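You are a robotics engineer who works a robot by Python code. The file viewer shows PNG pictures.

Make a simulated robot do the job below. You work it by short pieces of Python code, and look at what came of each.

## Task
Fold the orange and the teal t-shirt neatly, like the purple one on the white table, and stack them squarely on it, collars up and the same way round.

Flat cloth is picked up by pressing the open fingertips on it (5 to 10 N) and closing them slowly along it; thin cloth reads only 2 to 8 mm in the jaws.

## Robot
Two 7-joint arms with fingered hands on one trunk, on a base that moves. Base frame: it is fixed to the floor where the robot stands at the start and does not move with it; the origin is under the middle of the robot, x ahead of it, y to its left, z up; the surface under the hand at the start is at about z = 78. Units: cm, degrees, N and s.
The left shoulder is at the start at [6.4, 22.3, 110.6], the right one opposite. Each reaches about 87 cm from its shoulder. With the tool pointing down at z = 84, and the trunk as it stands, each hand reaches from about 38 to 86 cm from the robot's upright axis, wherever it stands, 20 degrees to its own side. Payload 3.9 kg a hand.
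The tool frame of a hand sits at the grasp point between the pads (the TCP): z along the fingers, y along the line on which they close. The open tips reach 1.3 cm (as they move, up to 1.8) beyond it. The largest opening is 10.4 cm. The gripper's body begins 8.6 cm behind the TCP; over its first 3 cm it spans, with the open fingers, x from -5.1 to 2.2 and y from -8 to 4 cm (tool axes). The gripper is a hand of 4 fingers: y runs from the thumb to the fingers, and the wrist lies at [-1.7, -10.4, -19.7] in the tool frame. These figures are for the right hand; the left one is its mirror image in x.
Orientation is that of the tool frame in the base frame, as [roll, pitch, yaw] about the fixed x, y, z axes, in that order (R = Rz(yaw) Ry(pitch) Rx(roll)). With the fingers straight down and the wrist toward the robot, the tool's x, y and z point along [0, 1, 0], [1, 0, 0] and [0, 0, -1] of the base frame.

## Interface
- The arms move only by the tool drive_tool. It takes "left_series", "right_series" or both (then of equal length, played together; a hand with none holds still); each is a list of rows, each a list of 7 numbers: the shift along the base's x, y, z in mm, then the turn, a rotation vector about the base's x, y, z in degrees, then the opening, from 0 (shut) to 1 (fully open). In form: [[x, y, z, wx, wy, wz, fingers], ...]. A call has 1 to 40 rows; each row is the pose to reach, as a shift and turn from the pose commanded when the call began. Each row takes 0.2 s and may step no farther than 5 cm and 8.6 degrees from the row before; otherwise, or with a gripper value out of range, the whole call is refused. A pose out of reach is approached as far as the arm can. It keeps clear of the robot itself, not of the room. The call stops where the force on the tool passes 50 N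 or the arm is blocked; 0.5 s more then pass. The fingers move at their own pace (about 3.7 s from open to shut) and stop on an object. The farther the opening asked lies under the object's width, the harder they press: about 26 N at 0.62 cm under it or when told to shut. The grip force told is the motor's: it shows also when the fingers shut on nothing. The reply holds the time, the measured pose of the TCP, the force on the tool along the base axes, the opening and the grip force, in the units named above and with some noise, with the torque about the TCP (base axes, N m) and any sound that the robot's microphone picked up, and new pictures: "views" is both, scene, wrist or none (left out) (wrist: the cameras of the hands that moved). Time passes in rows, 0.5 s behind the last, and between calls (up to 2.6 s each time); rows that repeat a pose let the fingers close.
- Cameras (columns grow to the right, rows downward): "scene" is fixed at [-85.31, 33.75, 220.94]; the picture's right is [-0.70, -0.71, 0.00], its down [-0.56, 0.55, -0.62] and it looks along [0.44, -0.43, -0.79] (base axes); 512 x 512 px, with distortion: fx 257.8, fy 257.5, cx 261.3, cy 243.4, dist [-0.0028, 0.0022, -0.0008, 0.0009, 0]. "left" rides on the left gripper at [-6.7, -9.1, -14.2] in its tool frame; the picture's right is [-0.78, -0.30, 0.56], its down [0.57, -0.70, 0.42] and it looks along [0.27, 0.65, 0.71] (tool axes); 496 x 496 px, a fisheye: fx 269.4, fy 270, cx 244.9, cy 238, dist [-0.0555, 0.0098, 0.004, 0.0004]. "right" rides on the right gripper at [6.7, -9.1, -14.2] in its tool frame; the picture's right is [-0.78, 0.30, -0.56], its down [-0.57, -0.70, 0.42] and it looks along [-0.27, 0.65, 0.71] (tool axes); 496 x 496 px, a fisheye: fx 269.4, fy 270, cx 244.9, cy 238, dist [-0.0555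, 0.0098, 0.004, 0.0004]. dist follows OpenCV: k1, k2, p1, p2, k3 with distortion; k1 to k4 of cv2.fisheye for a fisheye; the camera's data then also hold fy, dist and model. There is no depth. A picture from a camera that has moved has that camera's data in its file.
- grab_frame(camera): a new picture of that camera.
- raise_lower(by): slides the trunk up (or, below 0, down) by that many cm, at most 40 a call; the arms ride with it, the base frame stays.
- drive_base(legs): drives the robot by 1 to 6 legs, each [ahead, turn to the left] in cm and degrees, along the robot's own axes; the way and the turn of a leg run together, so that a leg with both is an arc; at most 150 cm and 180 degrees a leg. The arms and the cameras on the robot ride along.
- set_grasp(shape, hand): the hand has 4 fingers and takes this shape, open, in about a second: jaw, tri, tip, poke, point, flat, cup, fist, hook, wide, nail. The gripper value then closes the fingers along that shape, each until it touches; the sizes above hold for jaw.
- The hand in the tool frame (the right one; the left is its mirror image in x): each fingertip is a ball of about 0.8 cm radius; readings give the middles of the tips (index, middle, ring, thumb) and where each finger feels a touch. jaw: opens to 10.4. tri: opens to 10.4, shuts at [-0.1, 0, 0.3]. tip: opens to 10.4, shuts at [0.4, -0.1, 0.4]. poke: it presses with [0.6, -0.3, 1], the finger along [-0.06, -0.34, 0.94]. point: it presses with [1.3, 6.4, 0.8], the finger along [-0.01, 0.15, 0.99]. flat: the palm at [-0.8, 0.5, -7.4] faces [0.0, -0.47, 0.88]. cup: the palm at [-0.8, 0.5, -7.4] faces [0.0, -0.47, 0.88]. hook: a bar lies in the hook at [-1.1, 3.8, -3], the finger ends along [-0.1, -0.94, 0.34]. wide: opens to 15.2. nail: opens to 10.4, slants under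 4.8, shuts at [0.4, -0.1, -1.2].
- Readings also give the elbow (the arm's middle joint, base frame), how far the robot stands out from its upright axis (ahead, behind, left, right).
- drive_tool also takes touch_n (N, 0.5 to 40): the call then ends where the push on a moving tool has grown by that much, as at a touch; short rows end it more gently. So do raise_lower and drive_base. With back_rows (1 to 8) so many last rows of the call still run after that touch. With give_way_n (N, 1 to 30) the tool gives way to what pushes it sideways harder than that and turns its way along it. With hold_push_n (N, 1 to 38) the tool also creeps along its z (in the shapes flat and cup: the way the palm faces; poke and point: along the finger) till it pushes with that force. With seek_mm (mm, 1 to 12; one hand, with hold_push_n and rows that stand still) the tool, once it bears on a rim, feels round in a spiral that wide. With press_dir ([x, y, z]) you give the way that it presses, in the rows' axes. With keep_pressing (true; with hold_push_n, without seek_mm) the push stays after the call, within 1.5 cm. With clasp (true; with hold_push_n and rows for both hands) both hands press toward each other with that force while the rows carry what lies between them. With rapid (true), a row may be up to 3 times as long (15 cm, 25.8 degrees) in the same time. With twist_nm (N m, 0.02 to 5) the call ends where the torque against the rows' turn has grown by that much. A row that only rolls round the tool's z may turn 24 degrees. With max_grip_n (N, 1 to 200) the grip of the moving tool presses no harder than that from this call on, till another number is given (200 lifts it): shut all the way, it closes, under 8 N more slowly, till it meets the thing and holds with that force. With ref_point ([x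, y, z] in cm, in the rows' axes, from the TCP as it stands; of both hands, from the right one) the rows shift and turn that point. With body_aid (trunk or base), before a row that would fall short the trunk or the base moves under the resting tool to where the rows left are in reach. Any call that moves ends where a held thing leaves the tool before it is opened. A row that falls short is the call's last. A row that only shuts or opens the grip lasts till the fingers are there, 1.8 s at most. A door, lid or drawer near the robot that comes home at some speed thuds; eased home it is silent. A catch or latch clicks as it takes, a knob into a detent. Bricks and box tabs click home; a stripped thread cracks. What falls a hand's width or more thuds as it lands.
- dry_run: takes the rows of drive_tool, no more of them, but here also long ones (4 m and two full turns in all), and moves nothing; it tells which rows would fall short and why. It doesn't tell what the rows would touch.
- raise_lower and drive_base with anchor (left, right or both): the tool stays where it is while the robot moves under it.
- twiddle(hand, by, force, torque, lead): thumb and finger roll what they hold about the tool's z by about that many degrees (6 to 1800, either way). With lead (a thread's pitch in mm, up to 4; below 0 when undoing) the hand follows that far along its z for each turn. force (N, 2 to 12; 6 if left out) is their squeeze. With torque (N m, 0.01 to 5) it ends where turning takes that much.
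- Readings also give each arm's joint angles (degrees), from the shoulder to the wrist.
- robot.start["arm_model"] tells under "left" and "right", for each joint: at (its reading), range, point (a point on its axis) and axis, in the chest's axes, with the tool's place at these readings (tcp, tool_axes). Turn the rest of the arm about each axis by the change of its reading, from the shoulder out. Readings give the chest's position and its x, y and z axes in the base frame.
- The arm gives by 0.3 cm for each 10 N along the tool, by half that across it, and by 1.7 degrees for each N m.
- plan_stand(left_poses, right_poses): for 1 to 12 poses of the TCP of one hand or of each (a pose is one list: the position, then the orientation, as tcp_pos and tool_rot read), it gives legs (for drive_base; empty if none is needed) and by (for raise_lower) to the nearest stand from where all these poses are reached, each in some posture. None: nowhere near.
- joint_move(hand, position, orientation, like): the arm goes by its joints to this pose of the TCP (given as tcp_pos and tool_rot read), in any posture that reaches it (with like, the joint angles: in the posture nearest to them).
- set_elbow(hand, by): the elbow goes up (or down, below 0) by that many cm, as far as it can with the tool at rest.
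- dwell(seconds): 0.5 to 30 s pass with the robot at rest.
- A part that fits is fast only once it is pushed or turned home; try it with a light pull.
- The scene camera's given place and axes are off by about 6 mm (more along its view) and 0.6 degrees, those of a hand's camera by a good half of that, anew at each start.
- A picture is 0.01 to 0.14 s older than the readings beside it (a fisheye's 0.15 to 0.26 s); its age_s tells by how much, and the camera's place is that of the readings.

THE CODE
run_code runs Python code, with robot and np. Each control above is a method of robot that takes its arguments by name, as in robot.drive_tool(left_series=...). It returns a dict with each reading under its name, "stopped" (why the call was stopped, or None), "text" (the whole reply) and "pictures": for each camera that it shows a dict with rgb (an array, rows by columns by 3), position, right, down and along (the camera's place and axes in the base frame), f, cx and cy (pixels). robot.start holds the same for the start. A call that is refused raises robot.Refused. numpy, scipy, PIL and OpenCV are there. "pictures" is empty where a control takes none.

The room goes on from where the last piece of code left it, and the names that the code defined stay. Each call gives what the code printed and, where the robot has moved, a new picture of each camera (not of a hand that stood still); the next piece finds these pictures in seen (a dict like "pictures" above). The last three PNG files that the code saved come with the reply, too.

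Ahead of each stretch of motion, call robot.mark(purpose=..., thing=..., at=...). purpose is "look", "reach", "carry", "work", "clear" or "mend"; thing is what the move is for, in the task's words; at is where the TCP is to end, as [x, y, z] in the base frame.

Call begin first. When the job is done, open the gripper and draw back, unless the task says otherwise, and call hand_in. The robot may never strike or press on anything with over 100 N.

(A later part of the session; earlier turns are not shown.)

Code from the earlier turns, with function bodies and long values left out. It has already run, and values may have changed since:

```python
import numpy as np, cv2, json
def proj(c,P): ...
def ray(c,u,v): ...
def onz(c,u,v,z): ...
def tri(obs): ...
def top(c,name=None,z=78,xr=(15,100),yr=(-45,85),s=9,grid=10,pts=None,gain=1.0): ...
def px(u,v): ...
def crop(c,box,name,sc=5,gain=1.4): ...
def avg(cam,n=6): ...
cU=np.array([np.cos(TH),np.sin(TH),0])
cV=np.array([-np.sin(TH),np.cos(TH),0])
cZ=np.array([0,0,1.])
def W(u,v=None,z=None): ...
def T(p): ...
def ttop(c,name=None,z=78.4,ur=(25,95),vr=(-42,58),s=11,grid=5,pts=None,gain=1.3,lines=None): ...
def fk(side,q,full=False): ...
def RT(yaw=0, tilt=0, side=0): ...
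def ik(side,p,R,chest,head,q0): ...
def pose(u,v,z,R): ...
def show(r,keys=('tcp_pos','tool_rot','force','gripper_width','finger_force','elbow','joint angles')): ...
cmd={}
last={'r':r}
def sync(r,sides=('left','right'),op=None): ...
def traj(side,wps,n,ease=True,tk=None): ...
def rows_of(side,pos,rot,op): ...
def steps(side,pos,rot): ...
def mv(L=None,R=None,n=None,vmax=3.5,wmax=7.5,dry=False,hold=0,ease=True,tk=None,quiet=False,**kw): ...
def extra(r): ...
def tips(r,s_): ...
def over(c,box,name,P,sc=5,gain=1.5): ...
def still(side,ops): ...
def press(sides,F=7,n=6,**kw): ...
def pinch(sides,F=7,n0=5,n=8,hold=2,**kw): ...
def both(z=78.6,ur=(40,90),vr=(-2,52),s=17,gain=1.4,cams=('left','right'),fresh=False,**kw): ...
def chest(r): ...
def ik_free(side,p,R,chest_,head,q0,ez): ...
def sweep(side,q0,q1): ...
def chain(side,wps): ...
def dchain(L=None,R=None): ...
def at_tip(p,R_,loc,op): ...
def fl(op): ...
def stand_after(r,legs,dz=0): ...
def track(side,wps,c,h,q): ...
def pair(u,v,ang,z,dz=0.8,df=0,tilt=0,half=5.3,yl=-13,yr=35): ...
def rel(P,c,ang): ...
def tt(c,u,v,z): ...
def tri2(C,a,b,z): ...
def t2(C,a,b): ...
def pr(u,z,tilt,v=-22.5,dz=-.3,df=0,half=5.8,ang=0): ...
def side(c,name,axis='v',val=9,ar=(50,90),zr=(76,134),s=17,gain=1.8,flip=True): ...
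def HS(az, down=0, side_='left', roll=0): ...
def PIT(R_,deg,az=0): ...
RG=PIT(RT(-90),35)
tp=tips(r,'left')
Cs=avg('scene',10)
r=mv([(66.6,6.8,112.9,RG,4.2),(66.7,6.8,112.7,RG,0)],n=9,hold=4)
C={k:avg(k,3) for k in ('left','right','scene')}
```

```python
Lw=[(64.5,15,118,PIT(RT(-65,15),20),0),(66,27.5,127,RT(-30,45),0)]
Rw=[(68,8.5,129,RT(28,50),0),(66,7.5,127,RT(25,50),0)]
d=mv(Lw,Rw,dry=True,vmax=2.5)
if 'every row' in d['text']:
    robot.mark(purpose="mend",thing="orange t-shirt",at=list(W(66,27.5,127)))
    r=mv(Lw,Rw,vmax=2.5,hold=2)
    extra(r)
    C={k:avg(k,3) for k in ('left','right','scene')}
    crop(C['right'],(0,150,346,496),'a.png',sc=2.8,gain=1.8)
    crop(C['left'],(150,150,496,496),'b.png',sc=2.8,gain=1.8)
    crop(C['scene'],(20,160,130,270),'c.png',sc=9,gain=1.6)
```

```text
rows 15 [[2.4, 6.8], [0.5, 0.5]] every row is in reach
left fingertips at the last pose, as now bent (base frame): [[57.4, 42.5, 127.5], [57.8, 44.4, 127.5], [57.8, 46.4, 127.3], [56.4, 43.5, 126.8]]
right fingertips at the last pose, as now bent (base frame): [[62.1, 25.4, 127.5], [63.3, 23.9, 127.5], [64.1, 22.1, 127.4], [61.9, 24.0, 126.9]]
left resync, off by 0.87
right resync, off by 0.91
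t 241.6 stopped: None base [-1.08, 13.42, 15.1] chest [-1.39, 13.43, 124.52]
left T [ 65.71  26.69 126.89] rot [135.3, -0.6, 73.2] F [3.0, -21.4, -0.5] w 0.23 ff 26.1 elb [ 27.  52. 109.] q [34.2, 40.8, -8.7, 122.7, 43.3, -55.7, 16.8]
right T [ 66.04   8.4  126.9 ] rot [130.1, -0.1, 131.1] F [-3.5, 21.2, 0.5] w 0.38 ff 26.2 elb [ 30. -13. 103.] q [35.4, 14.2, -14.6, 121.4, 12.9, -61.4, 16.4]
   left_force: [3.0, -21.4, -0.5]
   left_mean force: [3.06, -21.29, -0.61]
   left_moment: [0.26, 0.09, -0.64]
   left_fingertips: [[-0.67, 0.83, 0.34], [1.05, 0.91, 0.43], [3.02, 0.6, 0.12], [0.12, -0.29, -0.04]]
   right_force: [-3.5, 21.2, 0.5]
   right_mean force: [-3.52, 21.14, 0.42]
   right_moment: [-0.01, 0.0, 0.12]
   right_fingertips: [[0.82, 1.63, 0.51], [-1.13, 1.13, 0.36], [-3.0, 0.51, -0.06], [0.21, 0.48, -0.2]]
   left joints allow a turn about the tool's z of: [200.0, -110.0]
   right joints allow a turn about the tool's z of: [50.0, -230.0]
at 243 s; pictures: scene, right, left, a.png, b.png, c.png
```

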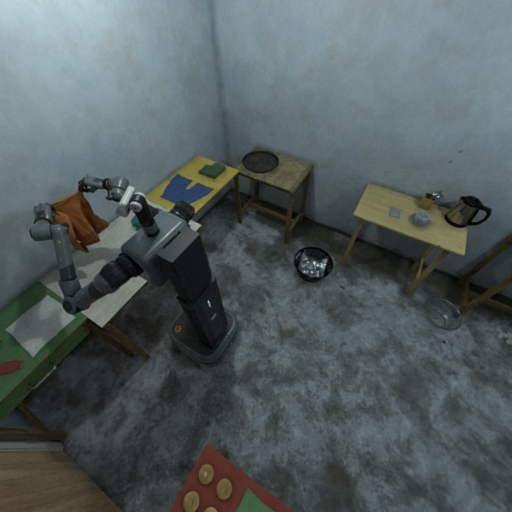

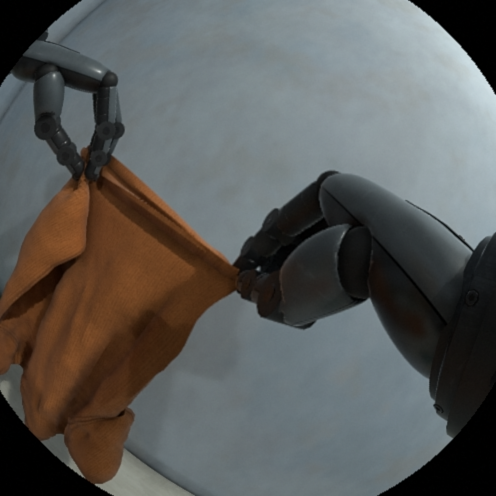

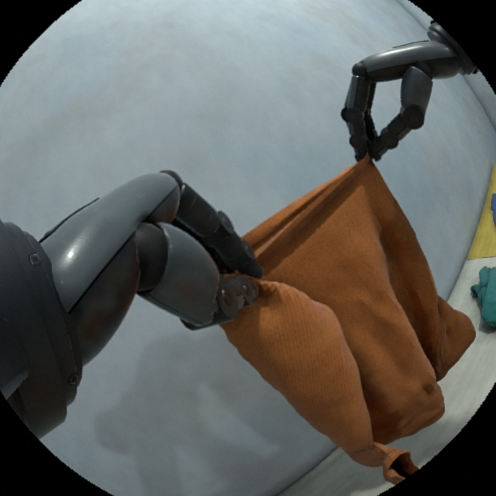

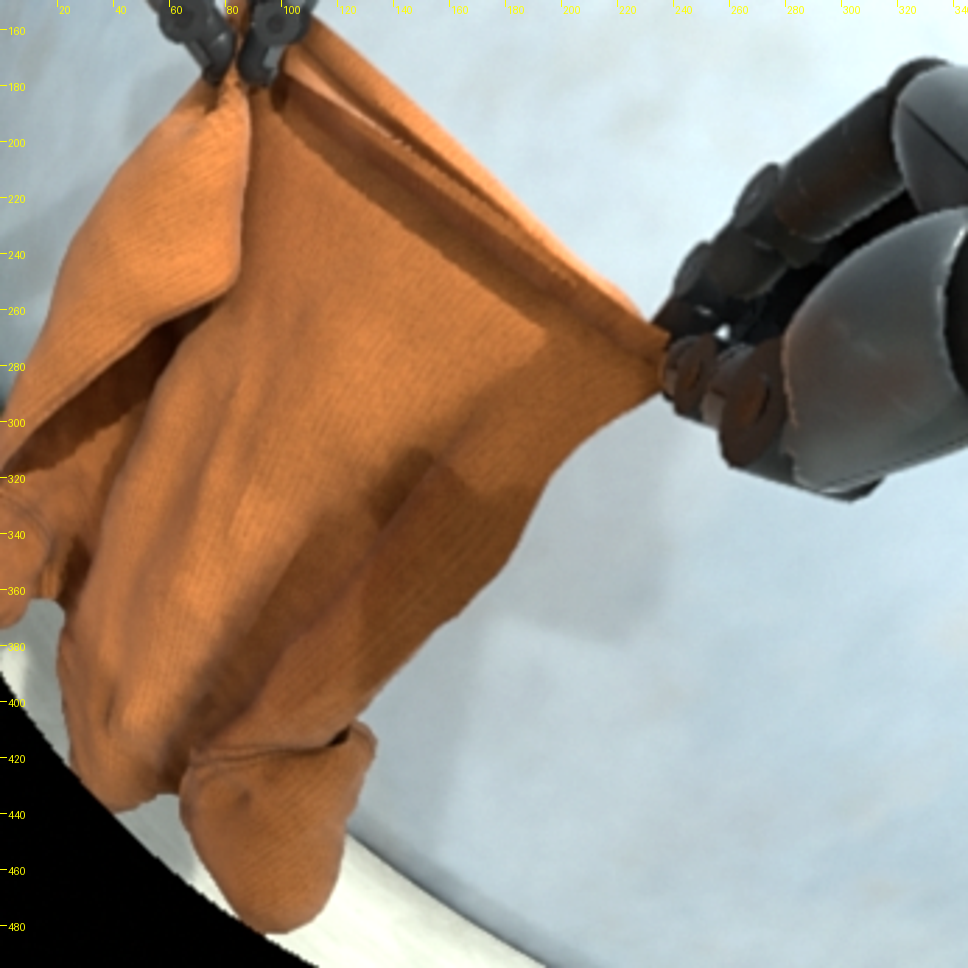

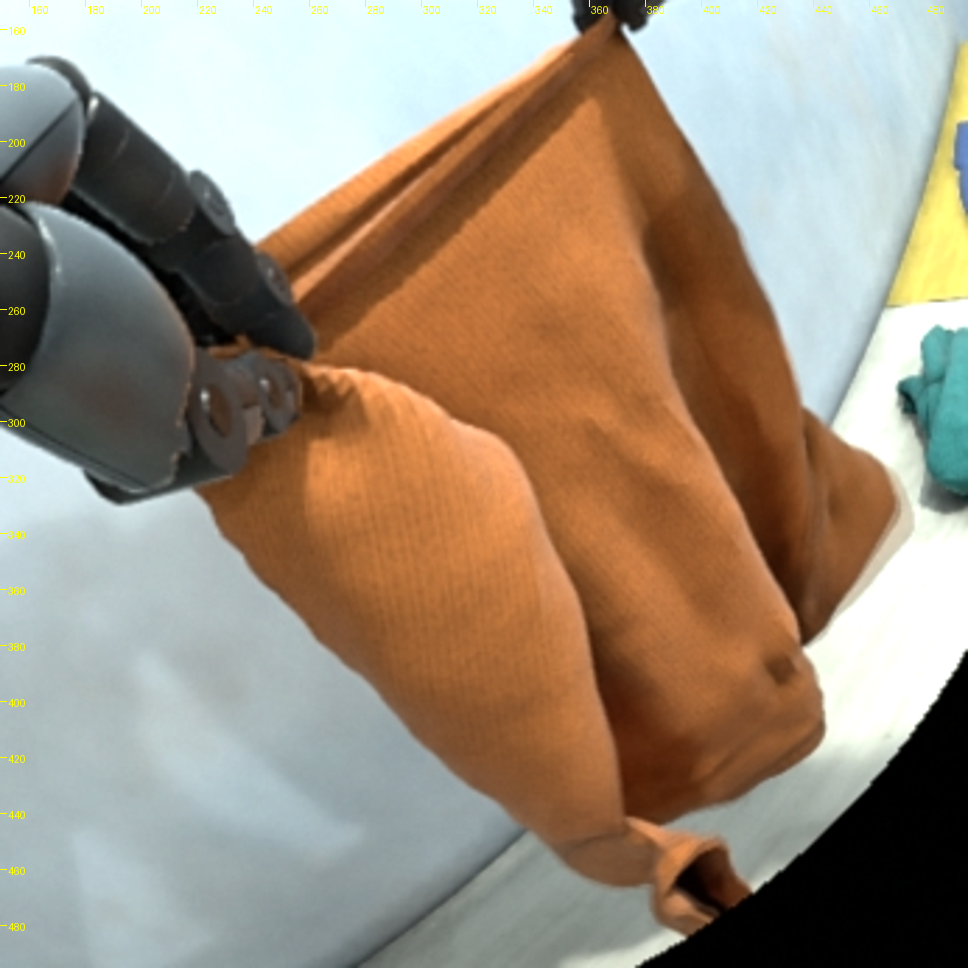

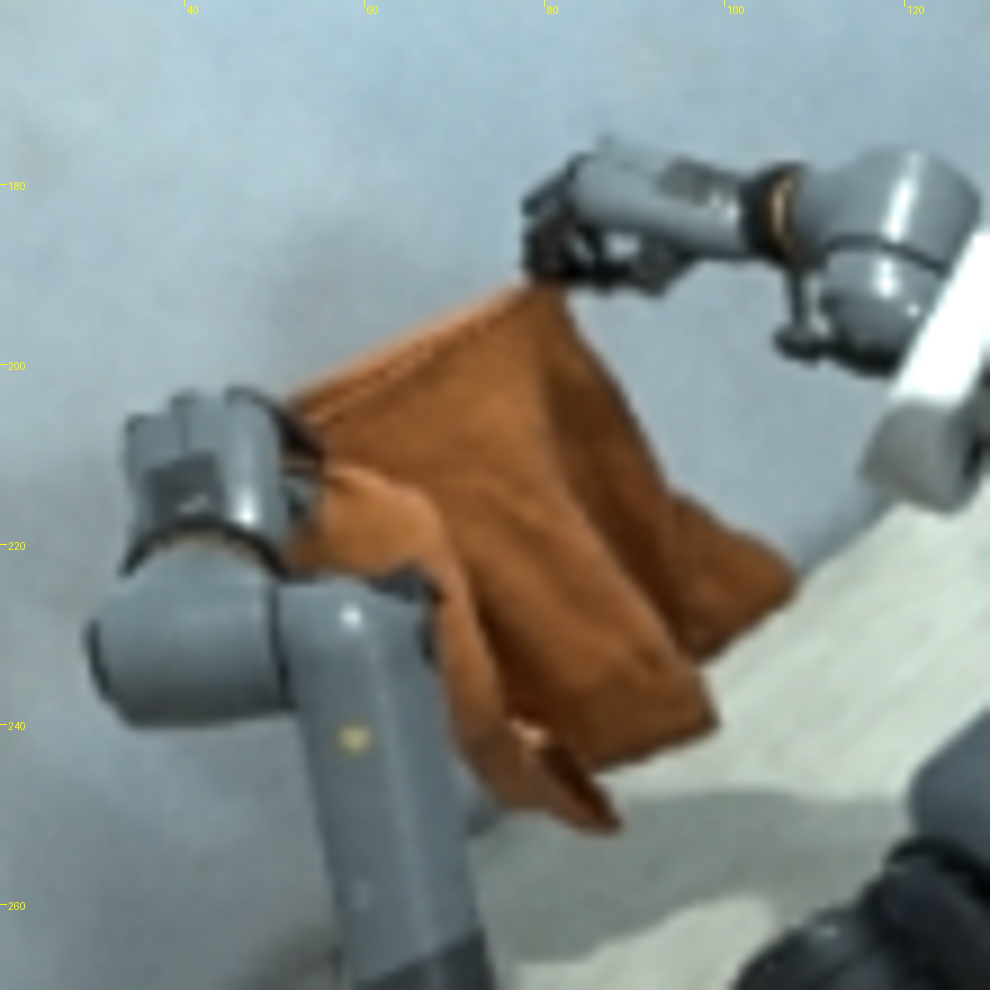

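```python
r=mv([(65.8,26.1,127,RT(-30,45),0)],[(66,8.9,127,RT(25,50),0)],n=2,hold=1)
C={k:avg(k,3) for k in ('left','right','scene')}
crop(C['right'],(0,130,280,496),'a.png',sc=2.8,gain=1.8)
crop(C['left'],(200,140,496,496),'b.png',sc=2.8,gain=1.8)
crop(C['scene'],(20,160,130,270),'c.png',sc=9,gain=1.6)
```

```text
t 244.0 stopped: None base [-1.08, 13.42, 15.1] chest [-1.38, 13.41, 124.52]
left T [ 65.93  26.32 127.09] rot [135.1, 0.1, 75.3] F [2.3, -16.1, -0.7] w 0.23 ff 26.1 elb [ 28.  52. 109.] q [34.9, 39.6, -9.8, 122.7, 39.3, -56.6, 19.8]
right T [ 65.99   8.69 127.  ] rot [129.9, -0.1, 129.5] F [-2.6, 15.7, 0.1] w 0.14 ff 25.8 elb [ 30. -12. 103.] q [35.6, 13.2, -15.6, 121.2, 9.8, -61.8, 17.7]
at 248 s; pictures: scene, right, left, a.png, b.png, c.png
```

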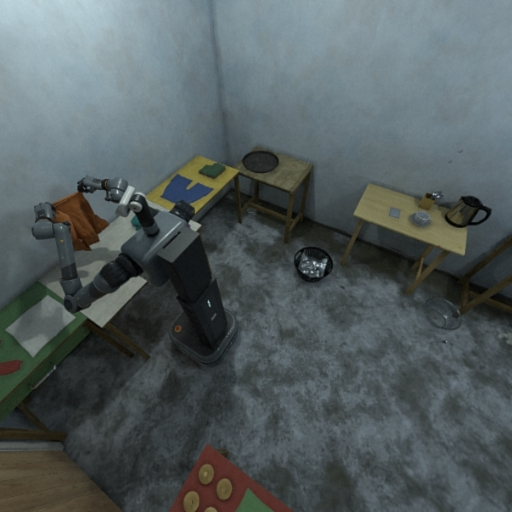

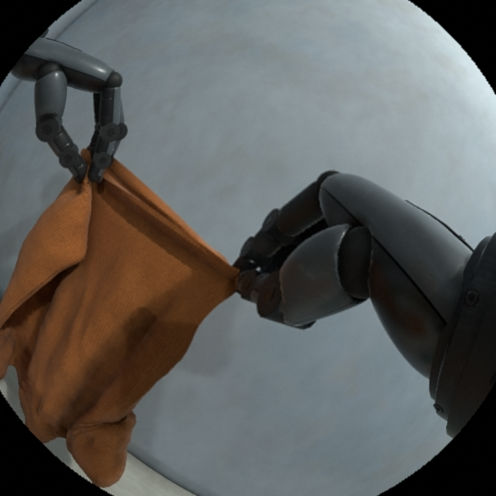

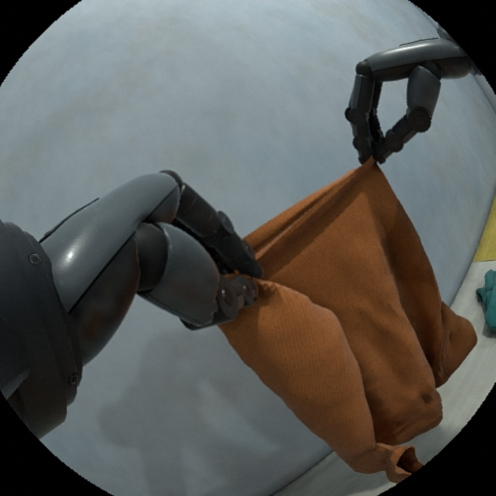

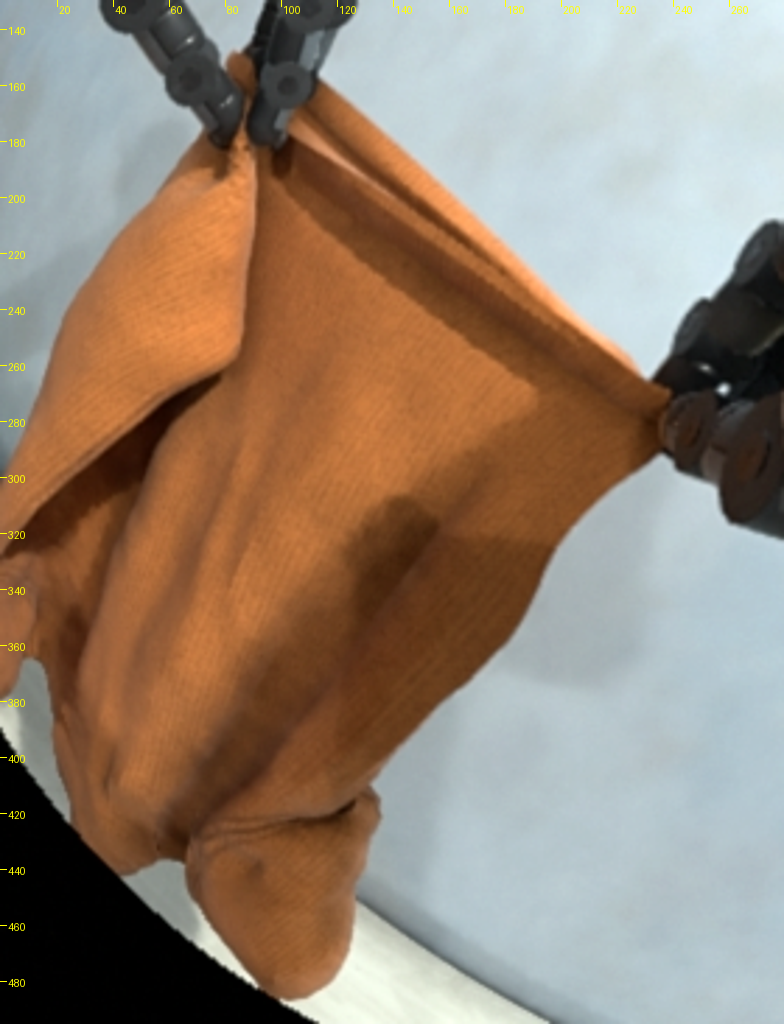

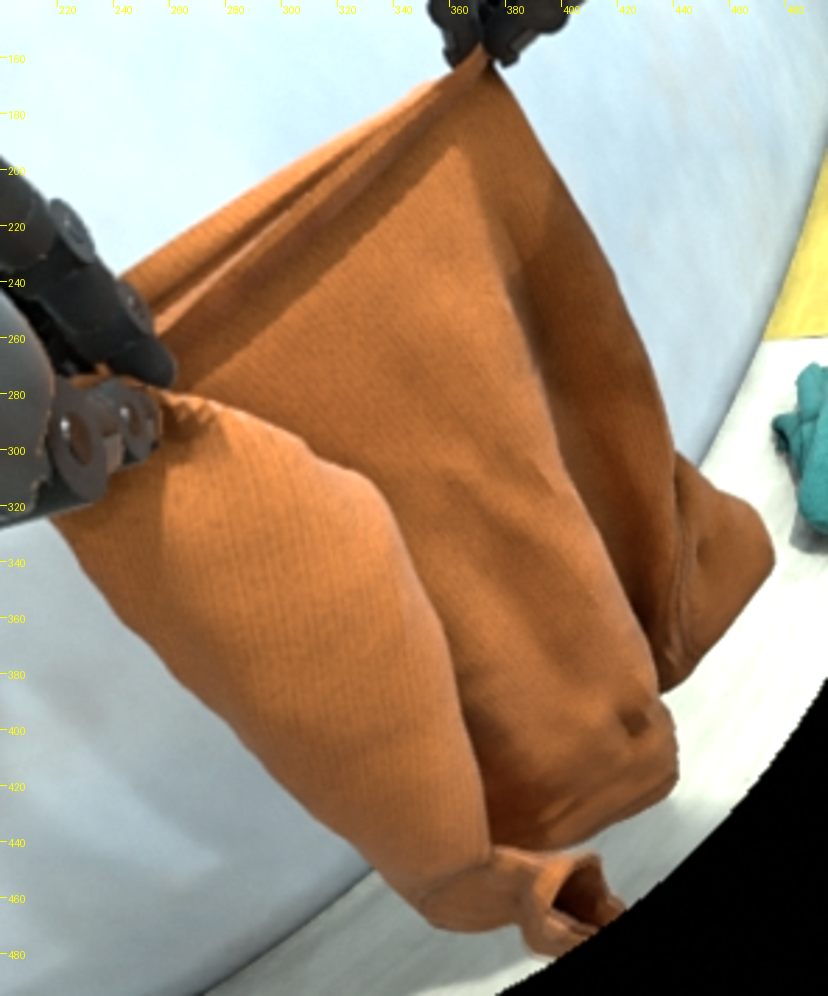

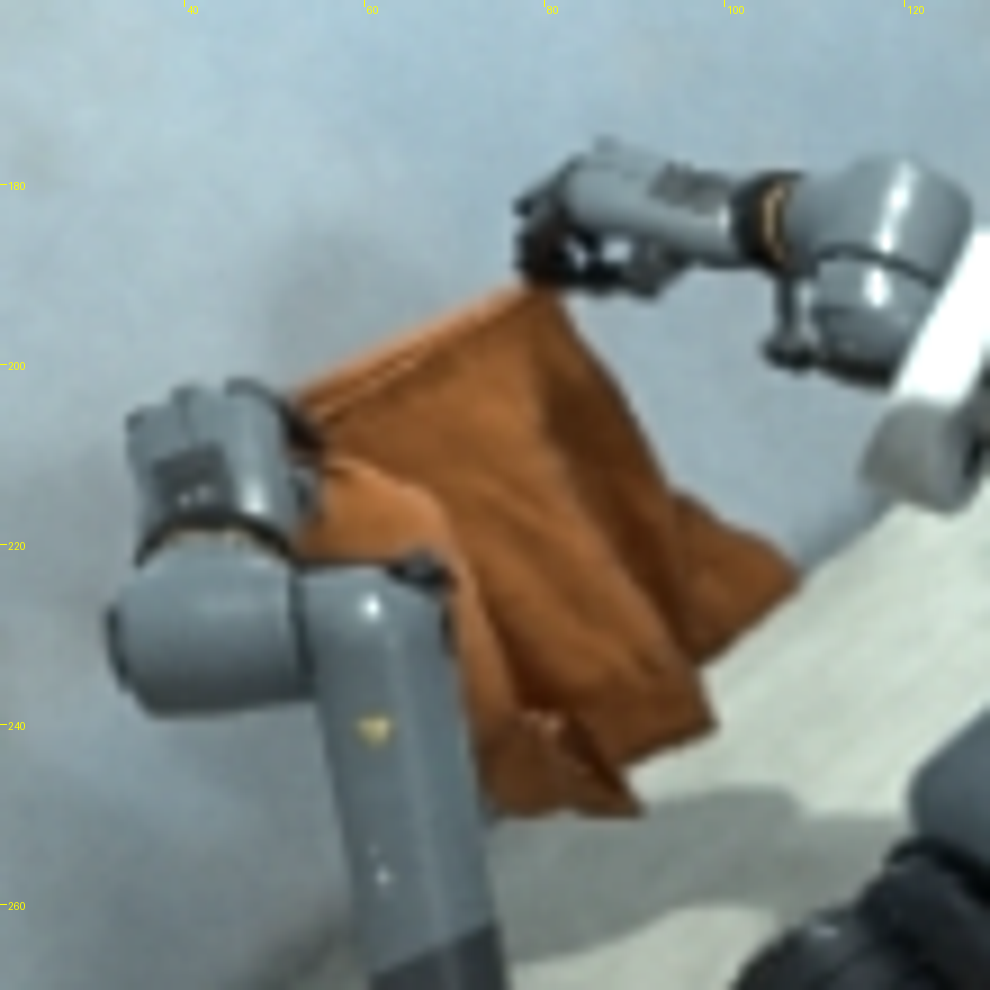

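```python
r=mv([(65.8,24.8,127,RT(-30,45),0)],[(66,10.2,127,RT(25,50),0)],n=2,hold=1)
C={k:avg(k,3) for k in ('left','right','scene')}
crop(C['right'],(0,130,280,496),'a.png',sc=2.8,gain=1.8)
crop(C['left'],(200,140,496,496),'b.png',sc=2.8,gain=1.8)
crop(C['scene'],(20,160,130,270),'c.png',sc=9,gain=1.6);extra(r)
```

```text
left resync, off by 0.79
right resync, off by 0.66
t 252.5 stopped: None base [-1.08, 13.42, 15.1] chest [-1.38, 13.44, 124.52]
left T [ 66.01  25.56 127.1 ] rot [135.1, 0.3, 76.0] F [1.0, -6.7, -0.5] w 0.23 ff 26.0 elb [ 28.  51. 108.] q [35.6, 38.5, -11.2, 122.7, 36.3, -57.3, 21.6]
right T [ 66.03   9.54 127.07] rot [129.9, -0.1, 129.1] F [-1.1, 6.2, 0.1] w 0.12 ff 26.2 elb [ 30. -12. 103.] q [36.1, 12.2, -16.7, 120.6, 7.6, -61.9, 18.6]
   left_force: [1.0, -6.7, -0.5]
   left_moment: [0.07, 0.04, -0.2]
   left_fingertips: [[-0.67, 0.83, 0.34], [1.05, 0.91, 0.43], [3.02, 0.33, 0.08], [0.12, -0.29, -0.04]]
   right_force: [-1.1, 6.2, 0.1]
   right_moment: [0.05, -0.01, 0.08]
   right_fingertips: [[0.87, 1.42, 0.49], [-1.11, 0.85, 0.38], [-3.02, 0.39, -0.04], [0.32, 0.39, -0.09]]
   left joints allow a turn about the tool's z of: [210.0, -110.0]
   right joints allow a turn about the tool's z of: [50.0, -230.0]
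at 254 s; pictures: scene, right, left, a.png, b.png, c.png
```

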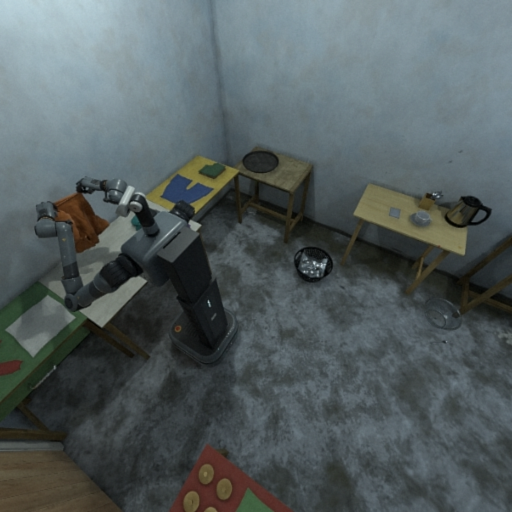

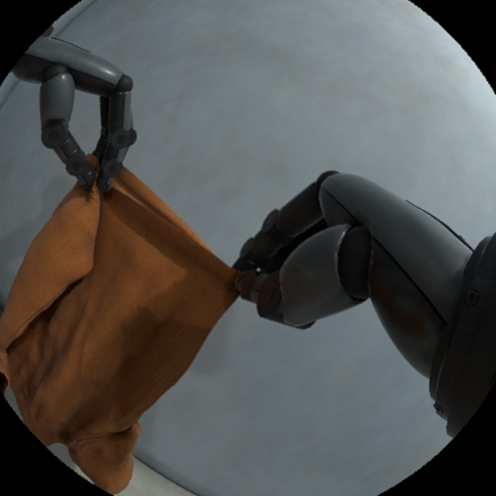

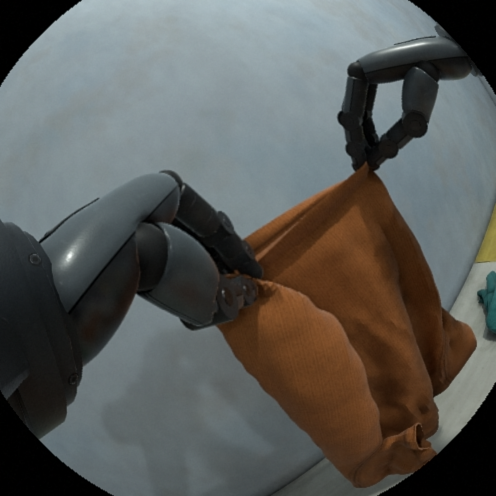

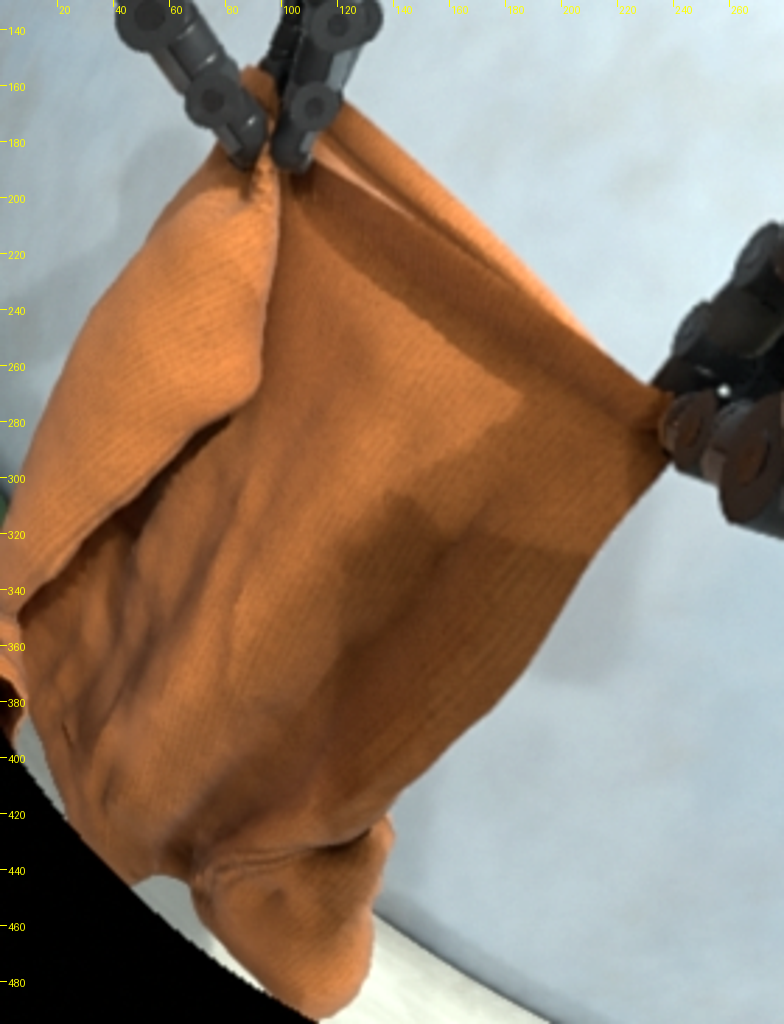

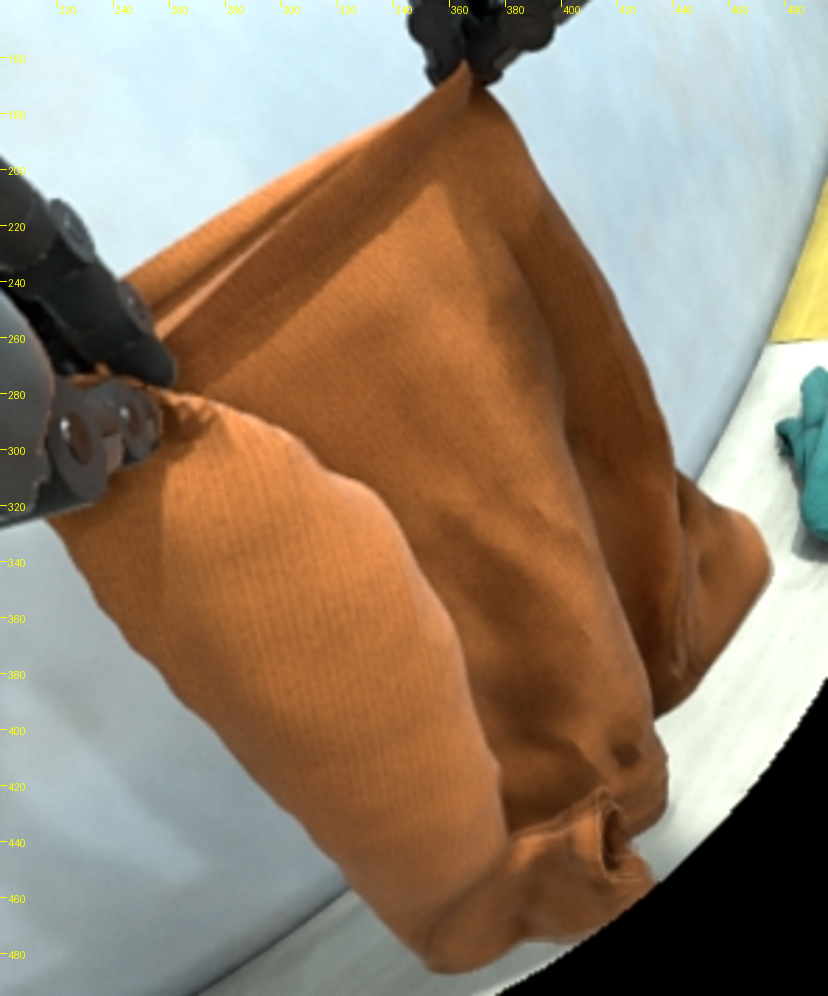

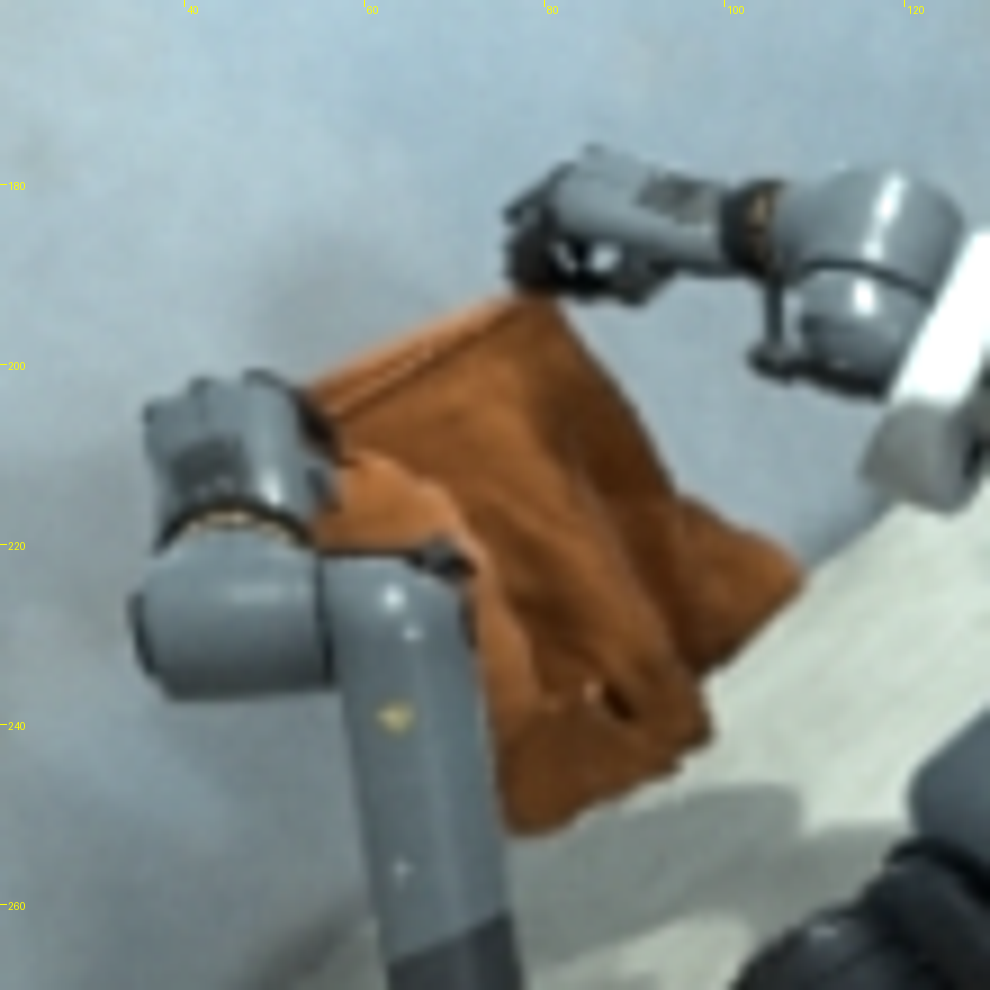

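```python
def t3(l=None,r_=None,s=None):
    ob=[(C[k],*p) for k,p in (('left',l),('right',r_),('scene',s)) if p is not None]
    P,e=tri(ob);return np.round(T(P),1),np.round(np.abs(e).max(),1)
print('R sleeve tip',t3((475,342),(112,493),(108.5,224)))
print('R armpit',t3((441,307),(138,420),(95,214)))
print('R shoulder',t3((433,395),(68,446),(97,236)))
print('bottom',t3((438,420),None,(98.5,242)), t3((438,420),(46,446),None))
print('L shoulder',t3((355,486),None,(78,252)))
print('L cuff',t3((414,422),None,(85.5,235)))
print('flap knee',t3((335,316),(92,266),(68,214)))
print('dimple',t3((423,408),(38,412),None))
def frontview(c,name,u=66,vr=(-10,45),zr=(80,132),s=17):
    side(c,name,axis='u',val=u,ar=vr,zr=zr,s=s,gain=1.8)
frontview(C['left'],'a.png');frontview(C['right'],'b.png');frontview(avg('scene',10),'c.png')
```

```text
R sleeve tip (array([ 64.4,   8. , 101.1]), np.float64(9.1))
R armpit (array([ 66.7,  10.6, 110.8]), np.float64(8.3))
R shoulder (array([69.3, 15.6, 95. ]), np.float64(9.1))
bottom (array([66. , 18.6, 94.3]), np.float64(10.3)) (array([66.5, 16.8, 93.6]), np.float64(0.6))
L shoulder (array([68.9, 31.5, 94.5]), np.float64(3.9))
L cuff (array([ 61.8,  23.2, 107.6]), np.float64(9.9))
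flap knee (array([ 67.8,  21.8, 120. ]), np.float64(9.5))
dimple (array([ 65.2,  18.7, 101.6]), np.float64(2.5))
at 254 s; pictures: a.png, b.png, c.png
```

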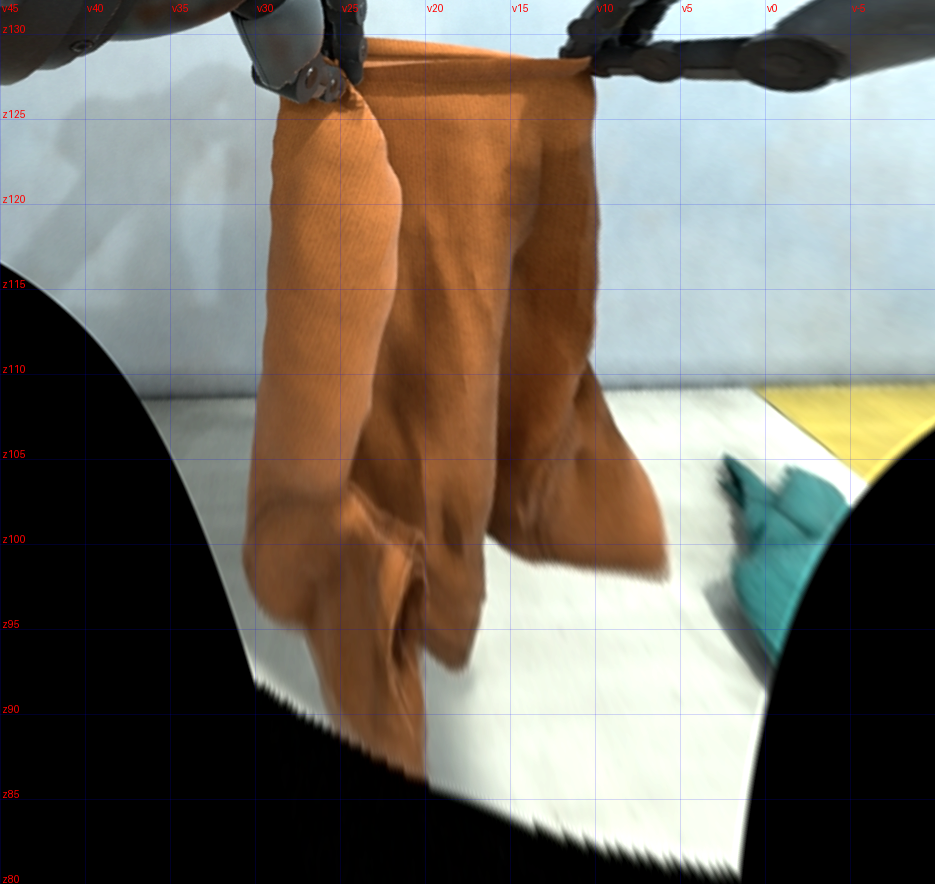

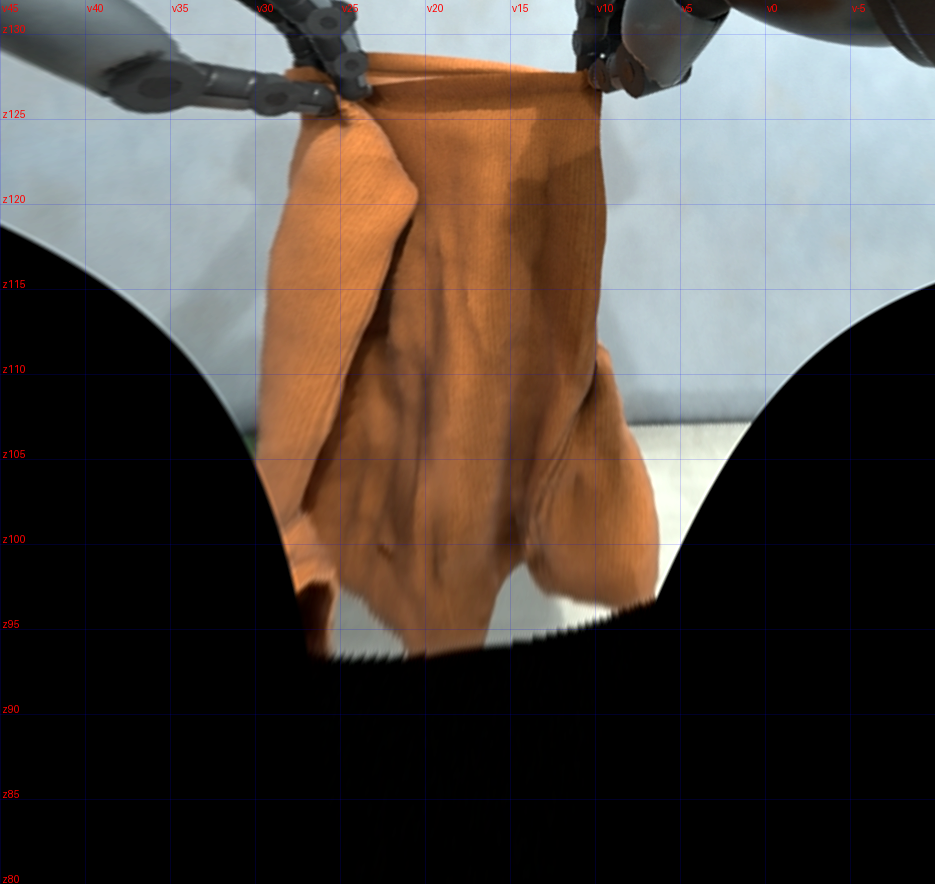

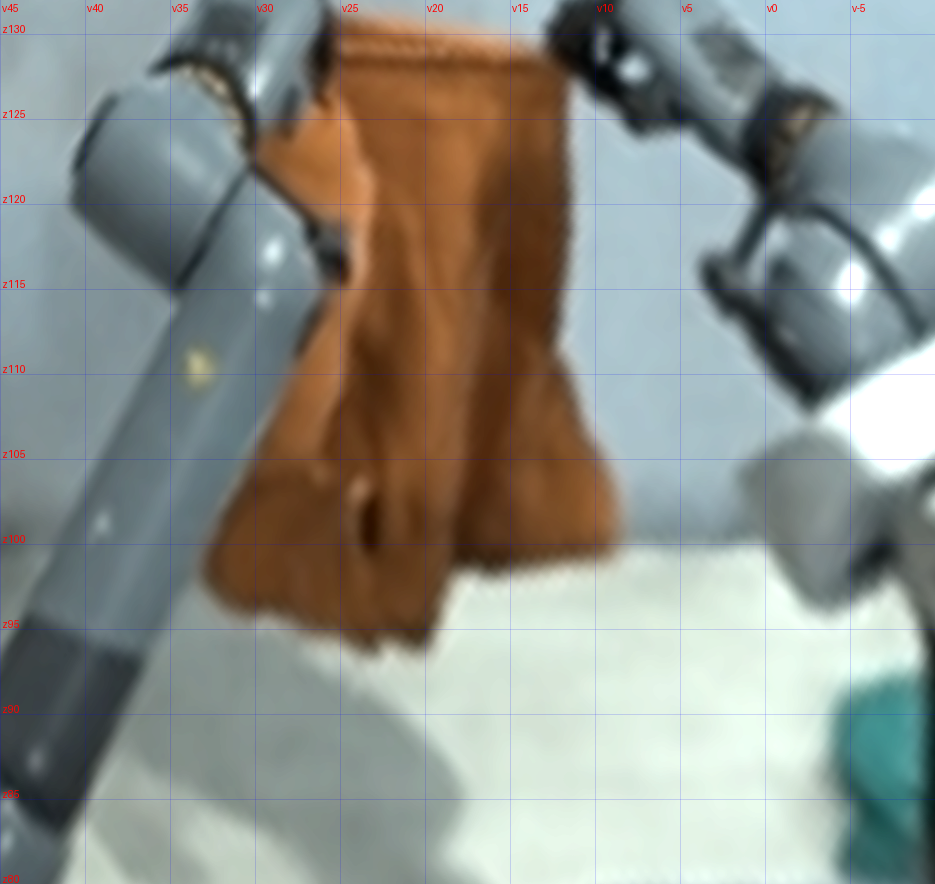

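```python
sync(last['r']);cmd['left'][2]=0;cmd['right'][2]=0
def rel(du,dv,dz,o=0): 
    d=(du*cU+dv*cV+dz*cZ)*10; return [float(d[0]),float(d[1]),float(d[2]),0,0,0,o]
seq=[(-2,0),(-6,2),(4,5),(5,-5),(-7,3),(-7,-6),(4,4),(4,-6),(-4,2),(-2,0),(-2,0),(-2,0),(-2,0)]
Ls=[rel(a,-0.7,b) for a,b in seq];Rs=[rel(a,0.7,b) for a,b in seq]
d=robot.dry_run(left_series=Ls,right_series=Rs);print(d['text'])
print([round(float(np.hypot(seq[i+1][0]-seq[i][0],seq[i+1][1]-seq[i][1])),1) for i in range(len(seq)-1)])
```

```text
every row is in reach
left fingertips at the last pose, as now bent (base frame): [[56.1, 39.7, 127.4], [56.6, 41.4, 127.5], [56.4, 43.4, 127.3], [55.3, 40.7, 126.9]]
right fingertips at the last pose, as now bent (base frame): [[59.8, 27.5, 127.8], [60.7, 25.8, 127.5], [61.4, 23.9, 127.4], [59.3, 26.4, 127.4]]
[4.5, 10.4, 10.0, 14.4, 9.0, 14.9, 10.0, 11.3, 2.8, 0.0, 0.0, 0.0]
at 254 s; pictures: scene
```

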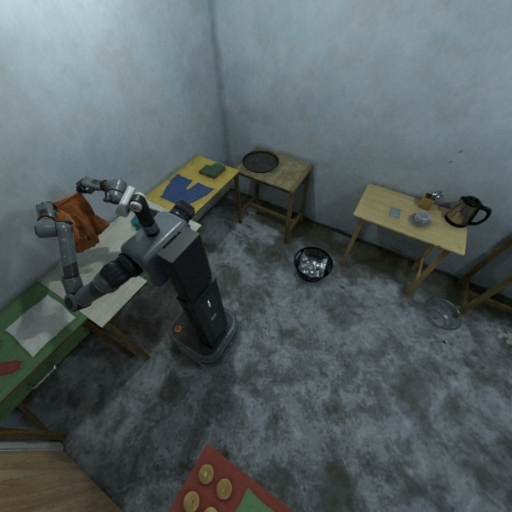

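```python
robot.mark(purpose="mend",thing="orange t-shirt",at=list(W(64,25,127)))
r=robot.drive_tool(left_series=Ls,right_series=Rs,rapid=True);last['r']=r;sync(r);show(r);extra(r)
C={k:avg(k,2) for k in ('left','right','scene')}
frontview(C['left'],'a.png',u=64);frontview(C['right'],'b.png',u=64);frontview(avg('scene',6),'c.png',u=64)
```

```text
t 257.2 stopped: None base [-1.09, 13.41, 15.1] chest [-1.62, 13.38, 124.49]
left T [ 63.78  24.97 127.29] rot [134.6, 0.4, 76.4] F [0.4, -3.1, 0.1] w 0.23 ff 25.9 elb [ 28.  51. 107.] q [33.8, 37.2, -10.9, 126.8, 33.8, -59.7, 23.2]
right T [ 63.7   10.11 127.35] rot [129.6, 0.1, 128.9] F [-1.1, 2.9, 0.0] w 0.12 ff 26.2 elb [ 29. -13. 103.] q [35.1, 14.3, -19.4, 124.4, 5.7, -63.7, 22.4]
   left_force: [0.4, -3.1, 0.1]
   left_mean force: [0.53, -3.33, 0.08]
   left_moment: [0.06, 0.06, -0.15]
   left_fingertips: [[-0.67, 0.83, 0.34], [1.05, 0.91, 0.43], [2.99, 0.17, -0.01], [0.12, -0.29, -0.04]]
   right_force: [-1.1, 2.9, 0.0]
   right_mean force: [-0.68, 3.18, -0.1]
   right_moment: [0.02, -0.02, 0.02]
   right_fingertips: [[0.87, 1.42, 0.49], [-1.11, 0.85, 0.38], [-3.02, 0.39, -0.04], [0.32, 0.39, -0.09]]
   left joints allow a turn about the tool's z of: [210.0, -100.0]
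   right joints allow a turn about the tool's z of: [50.0, -240.0]
at 263 s; pictures: scene, right, left, a.png, b.png, c.png
```

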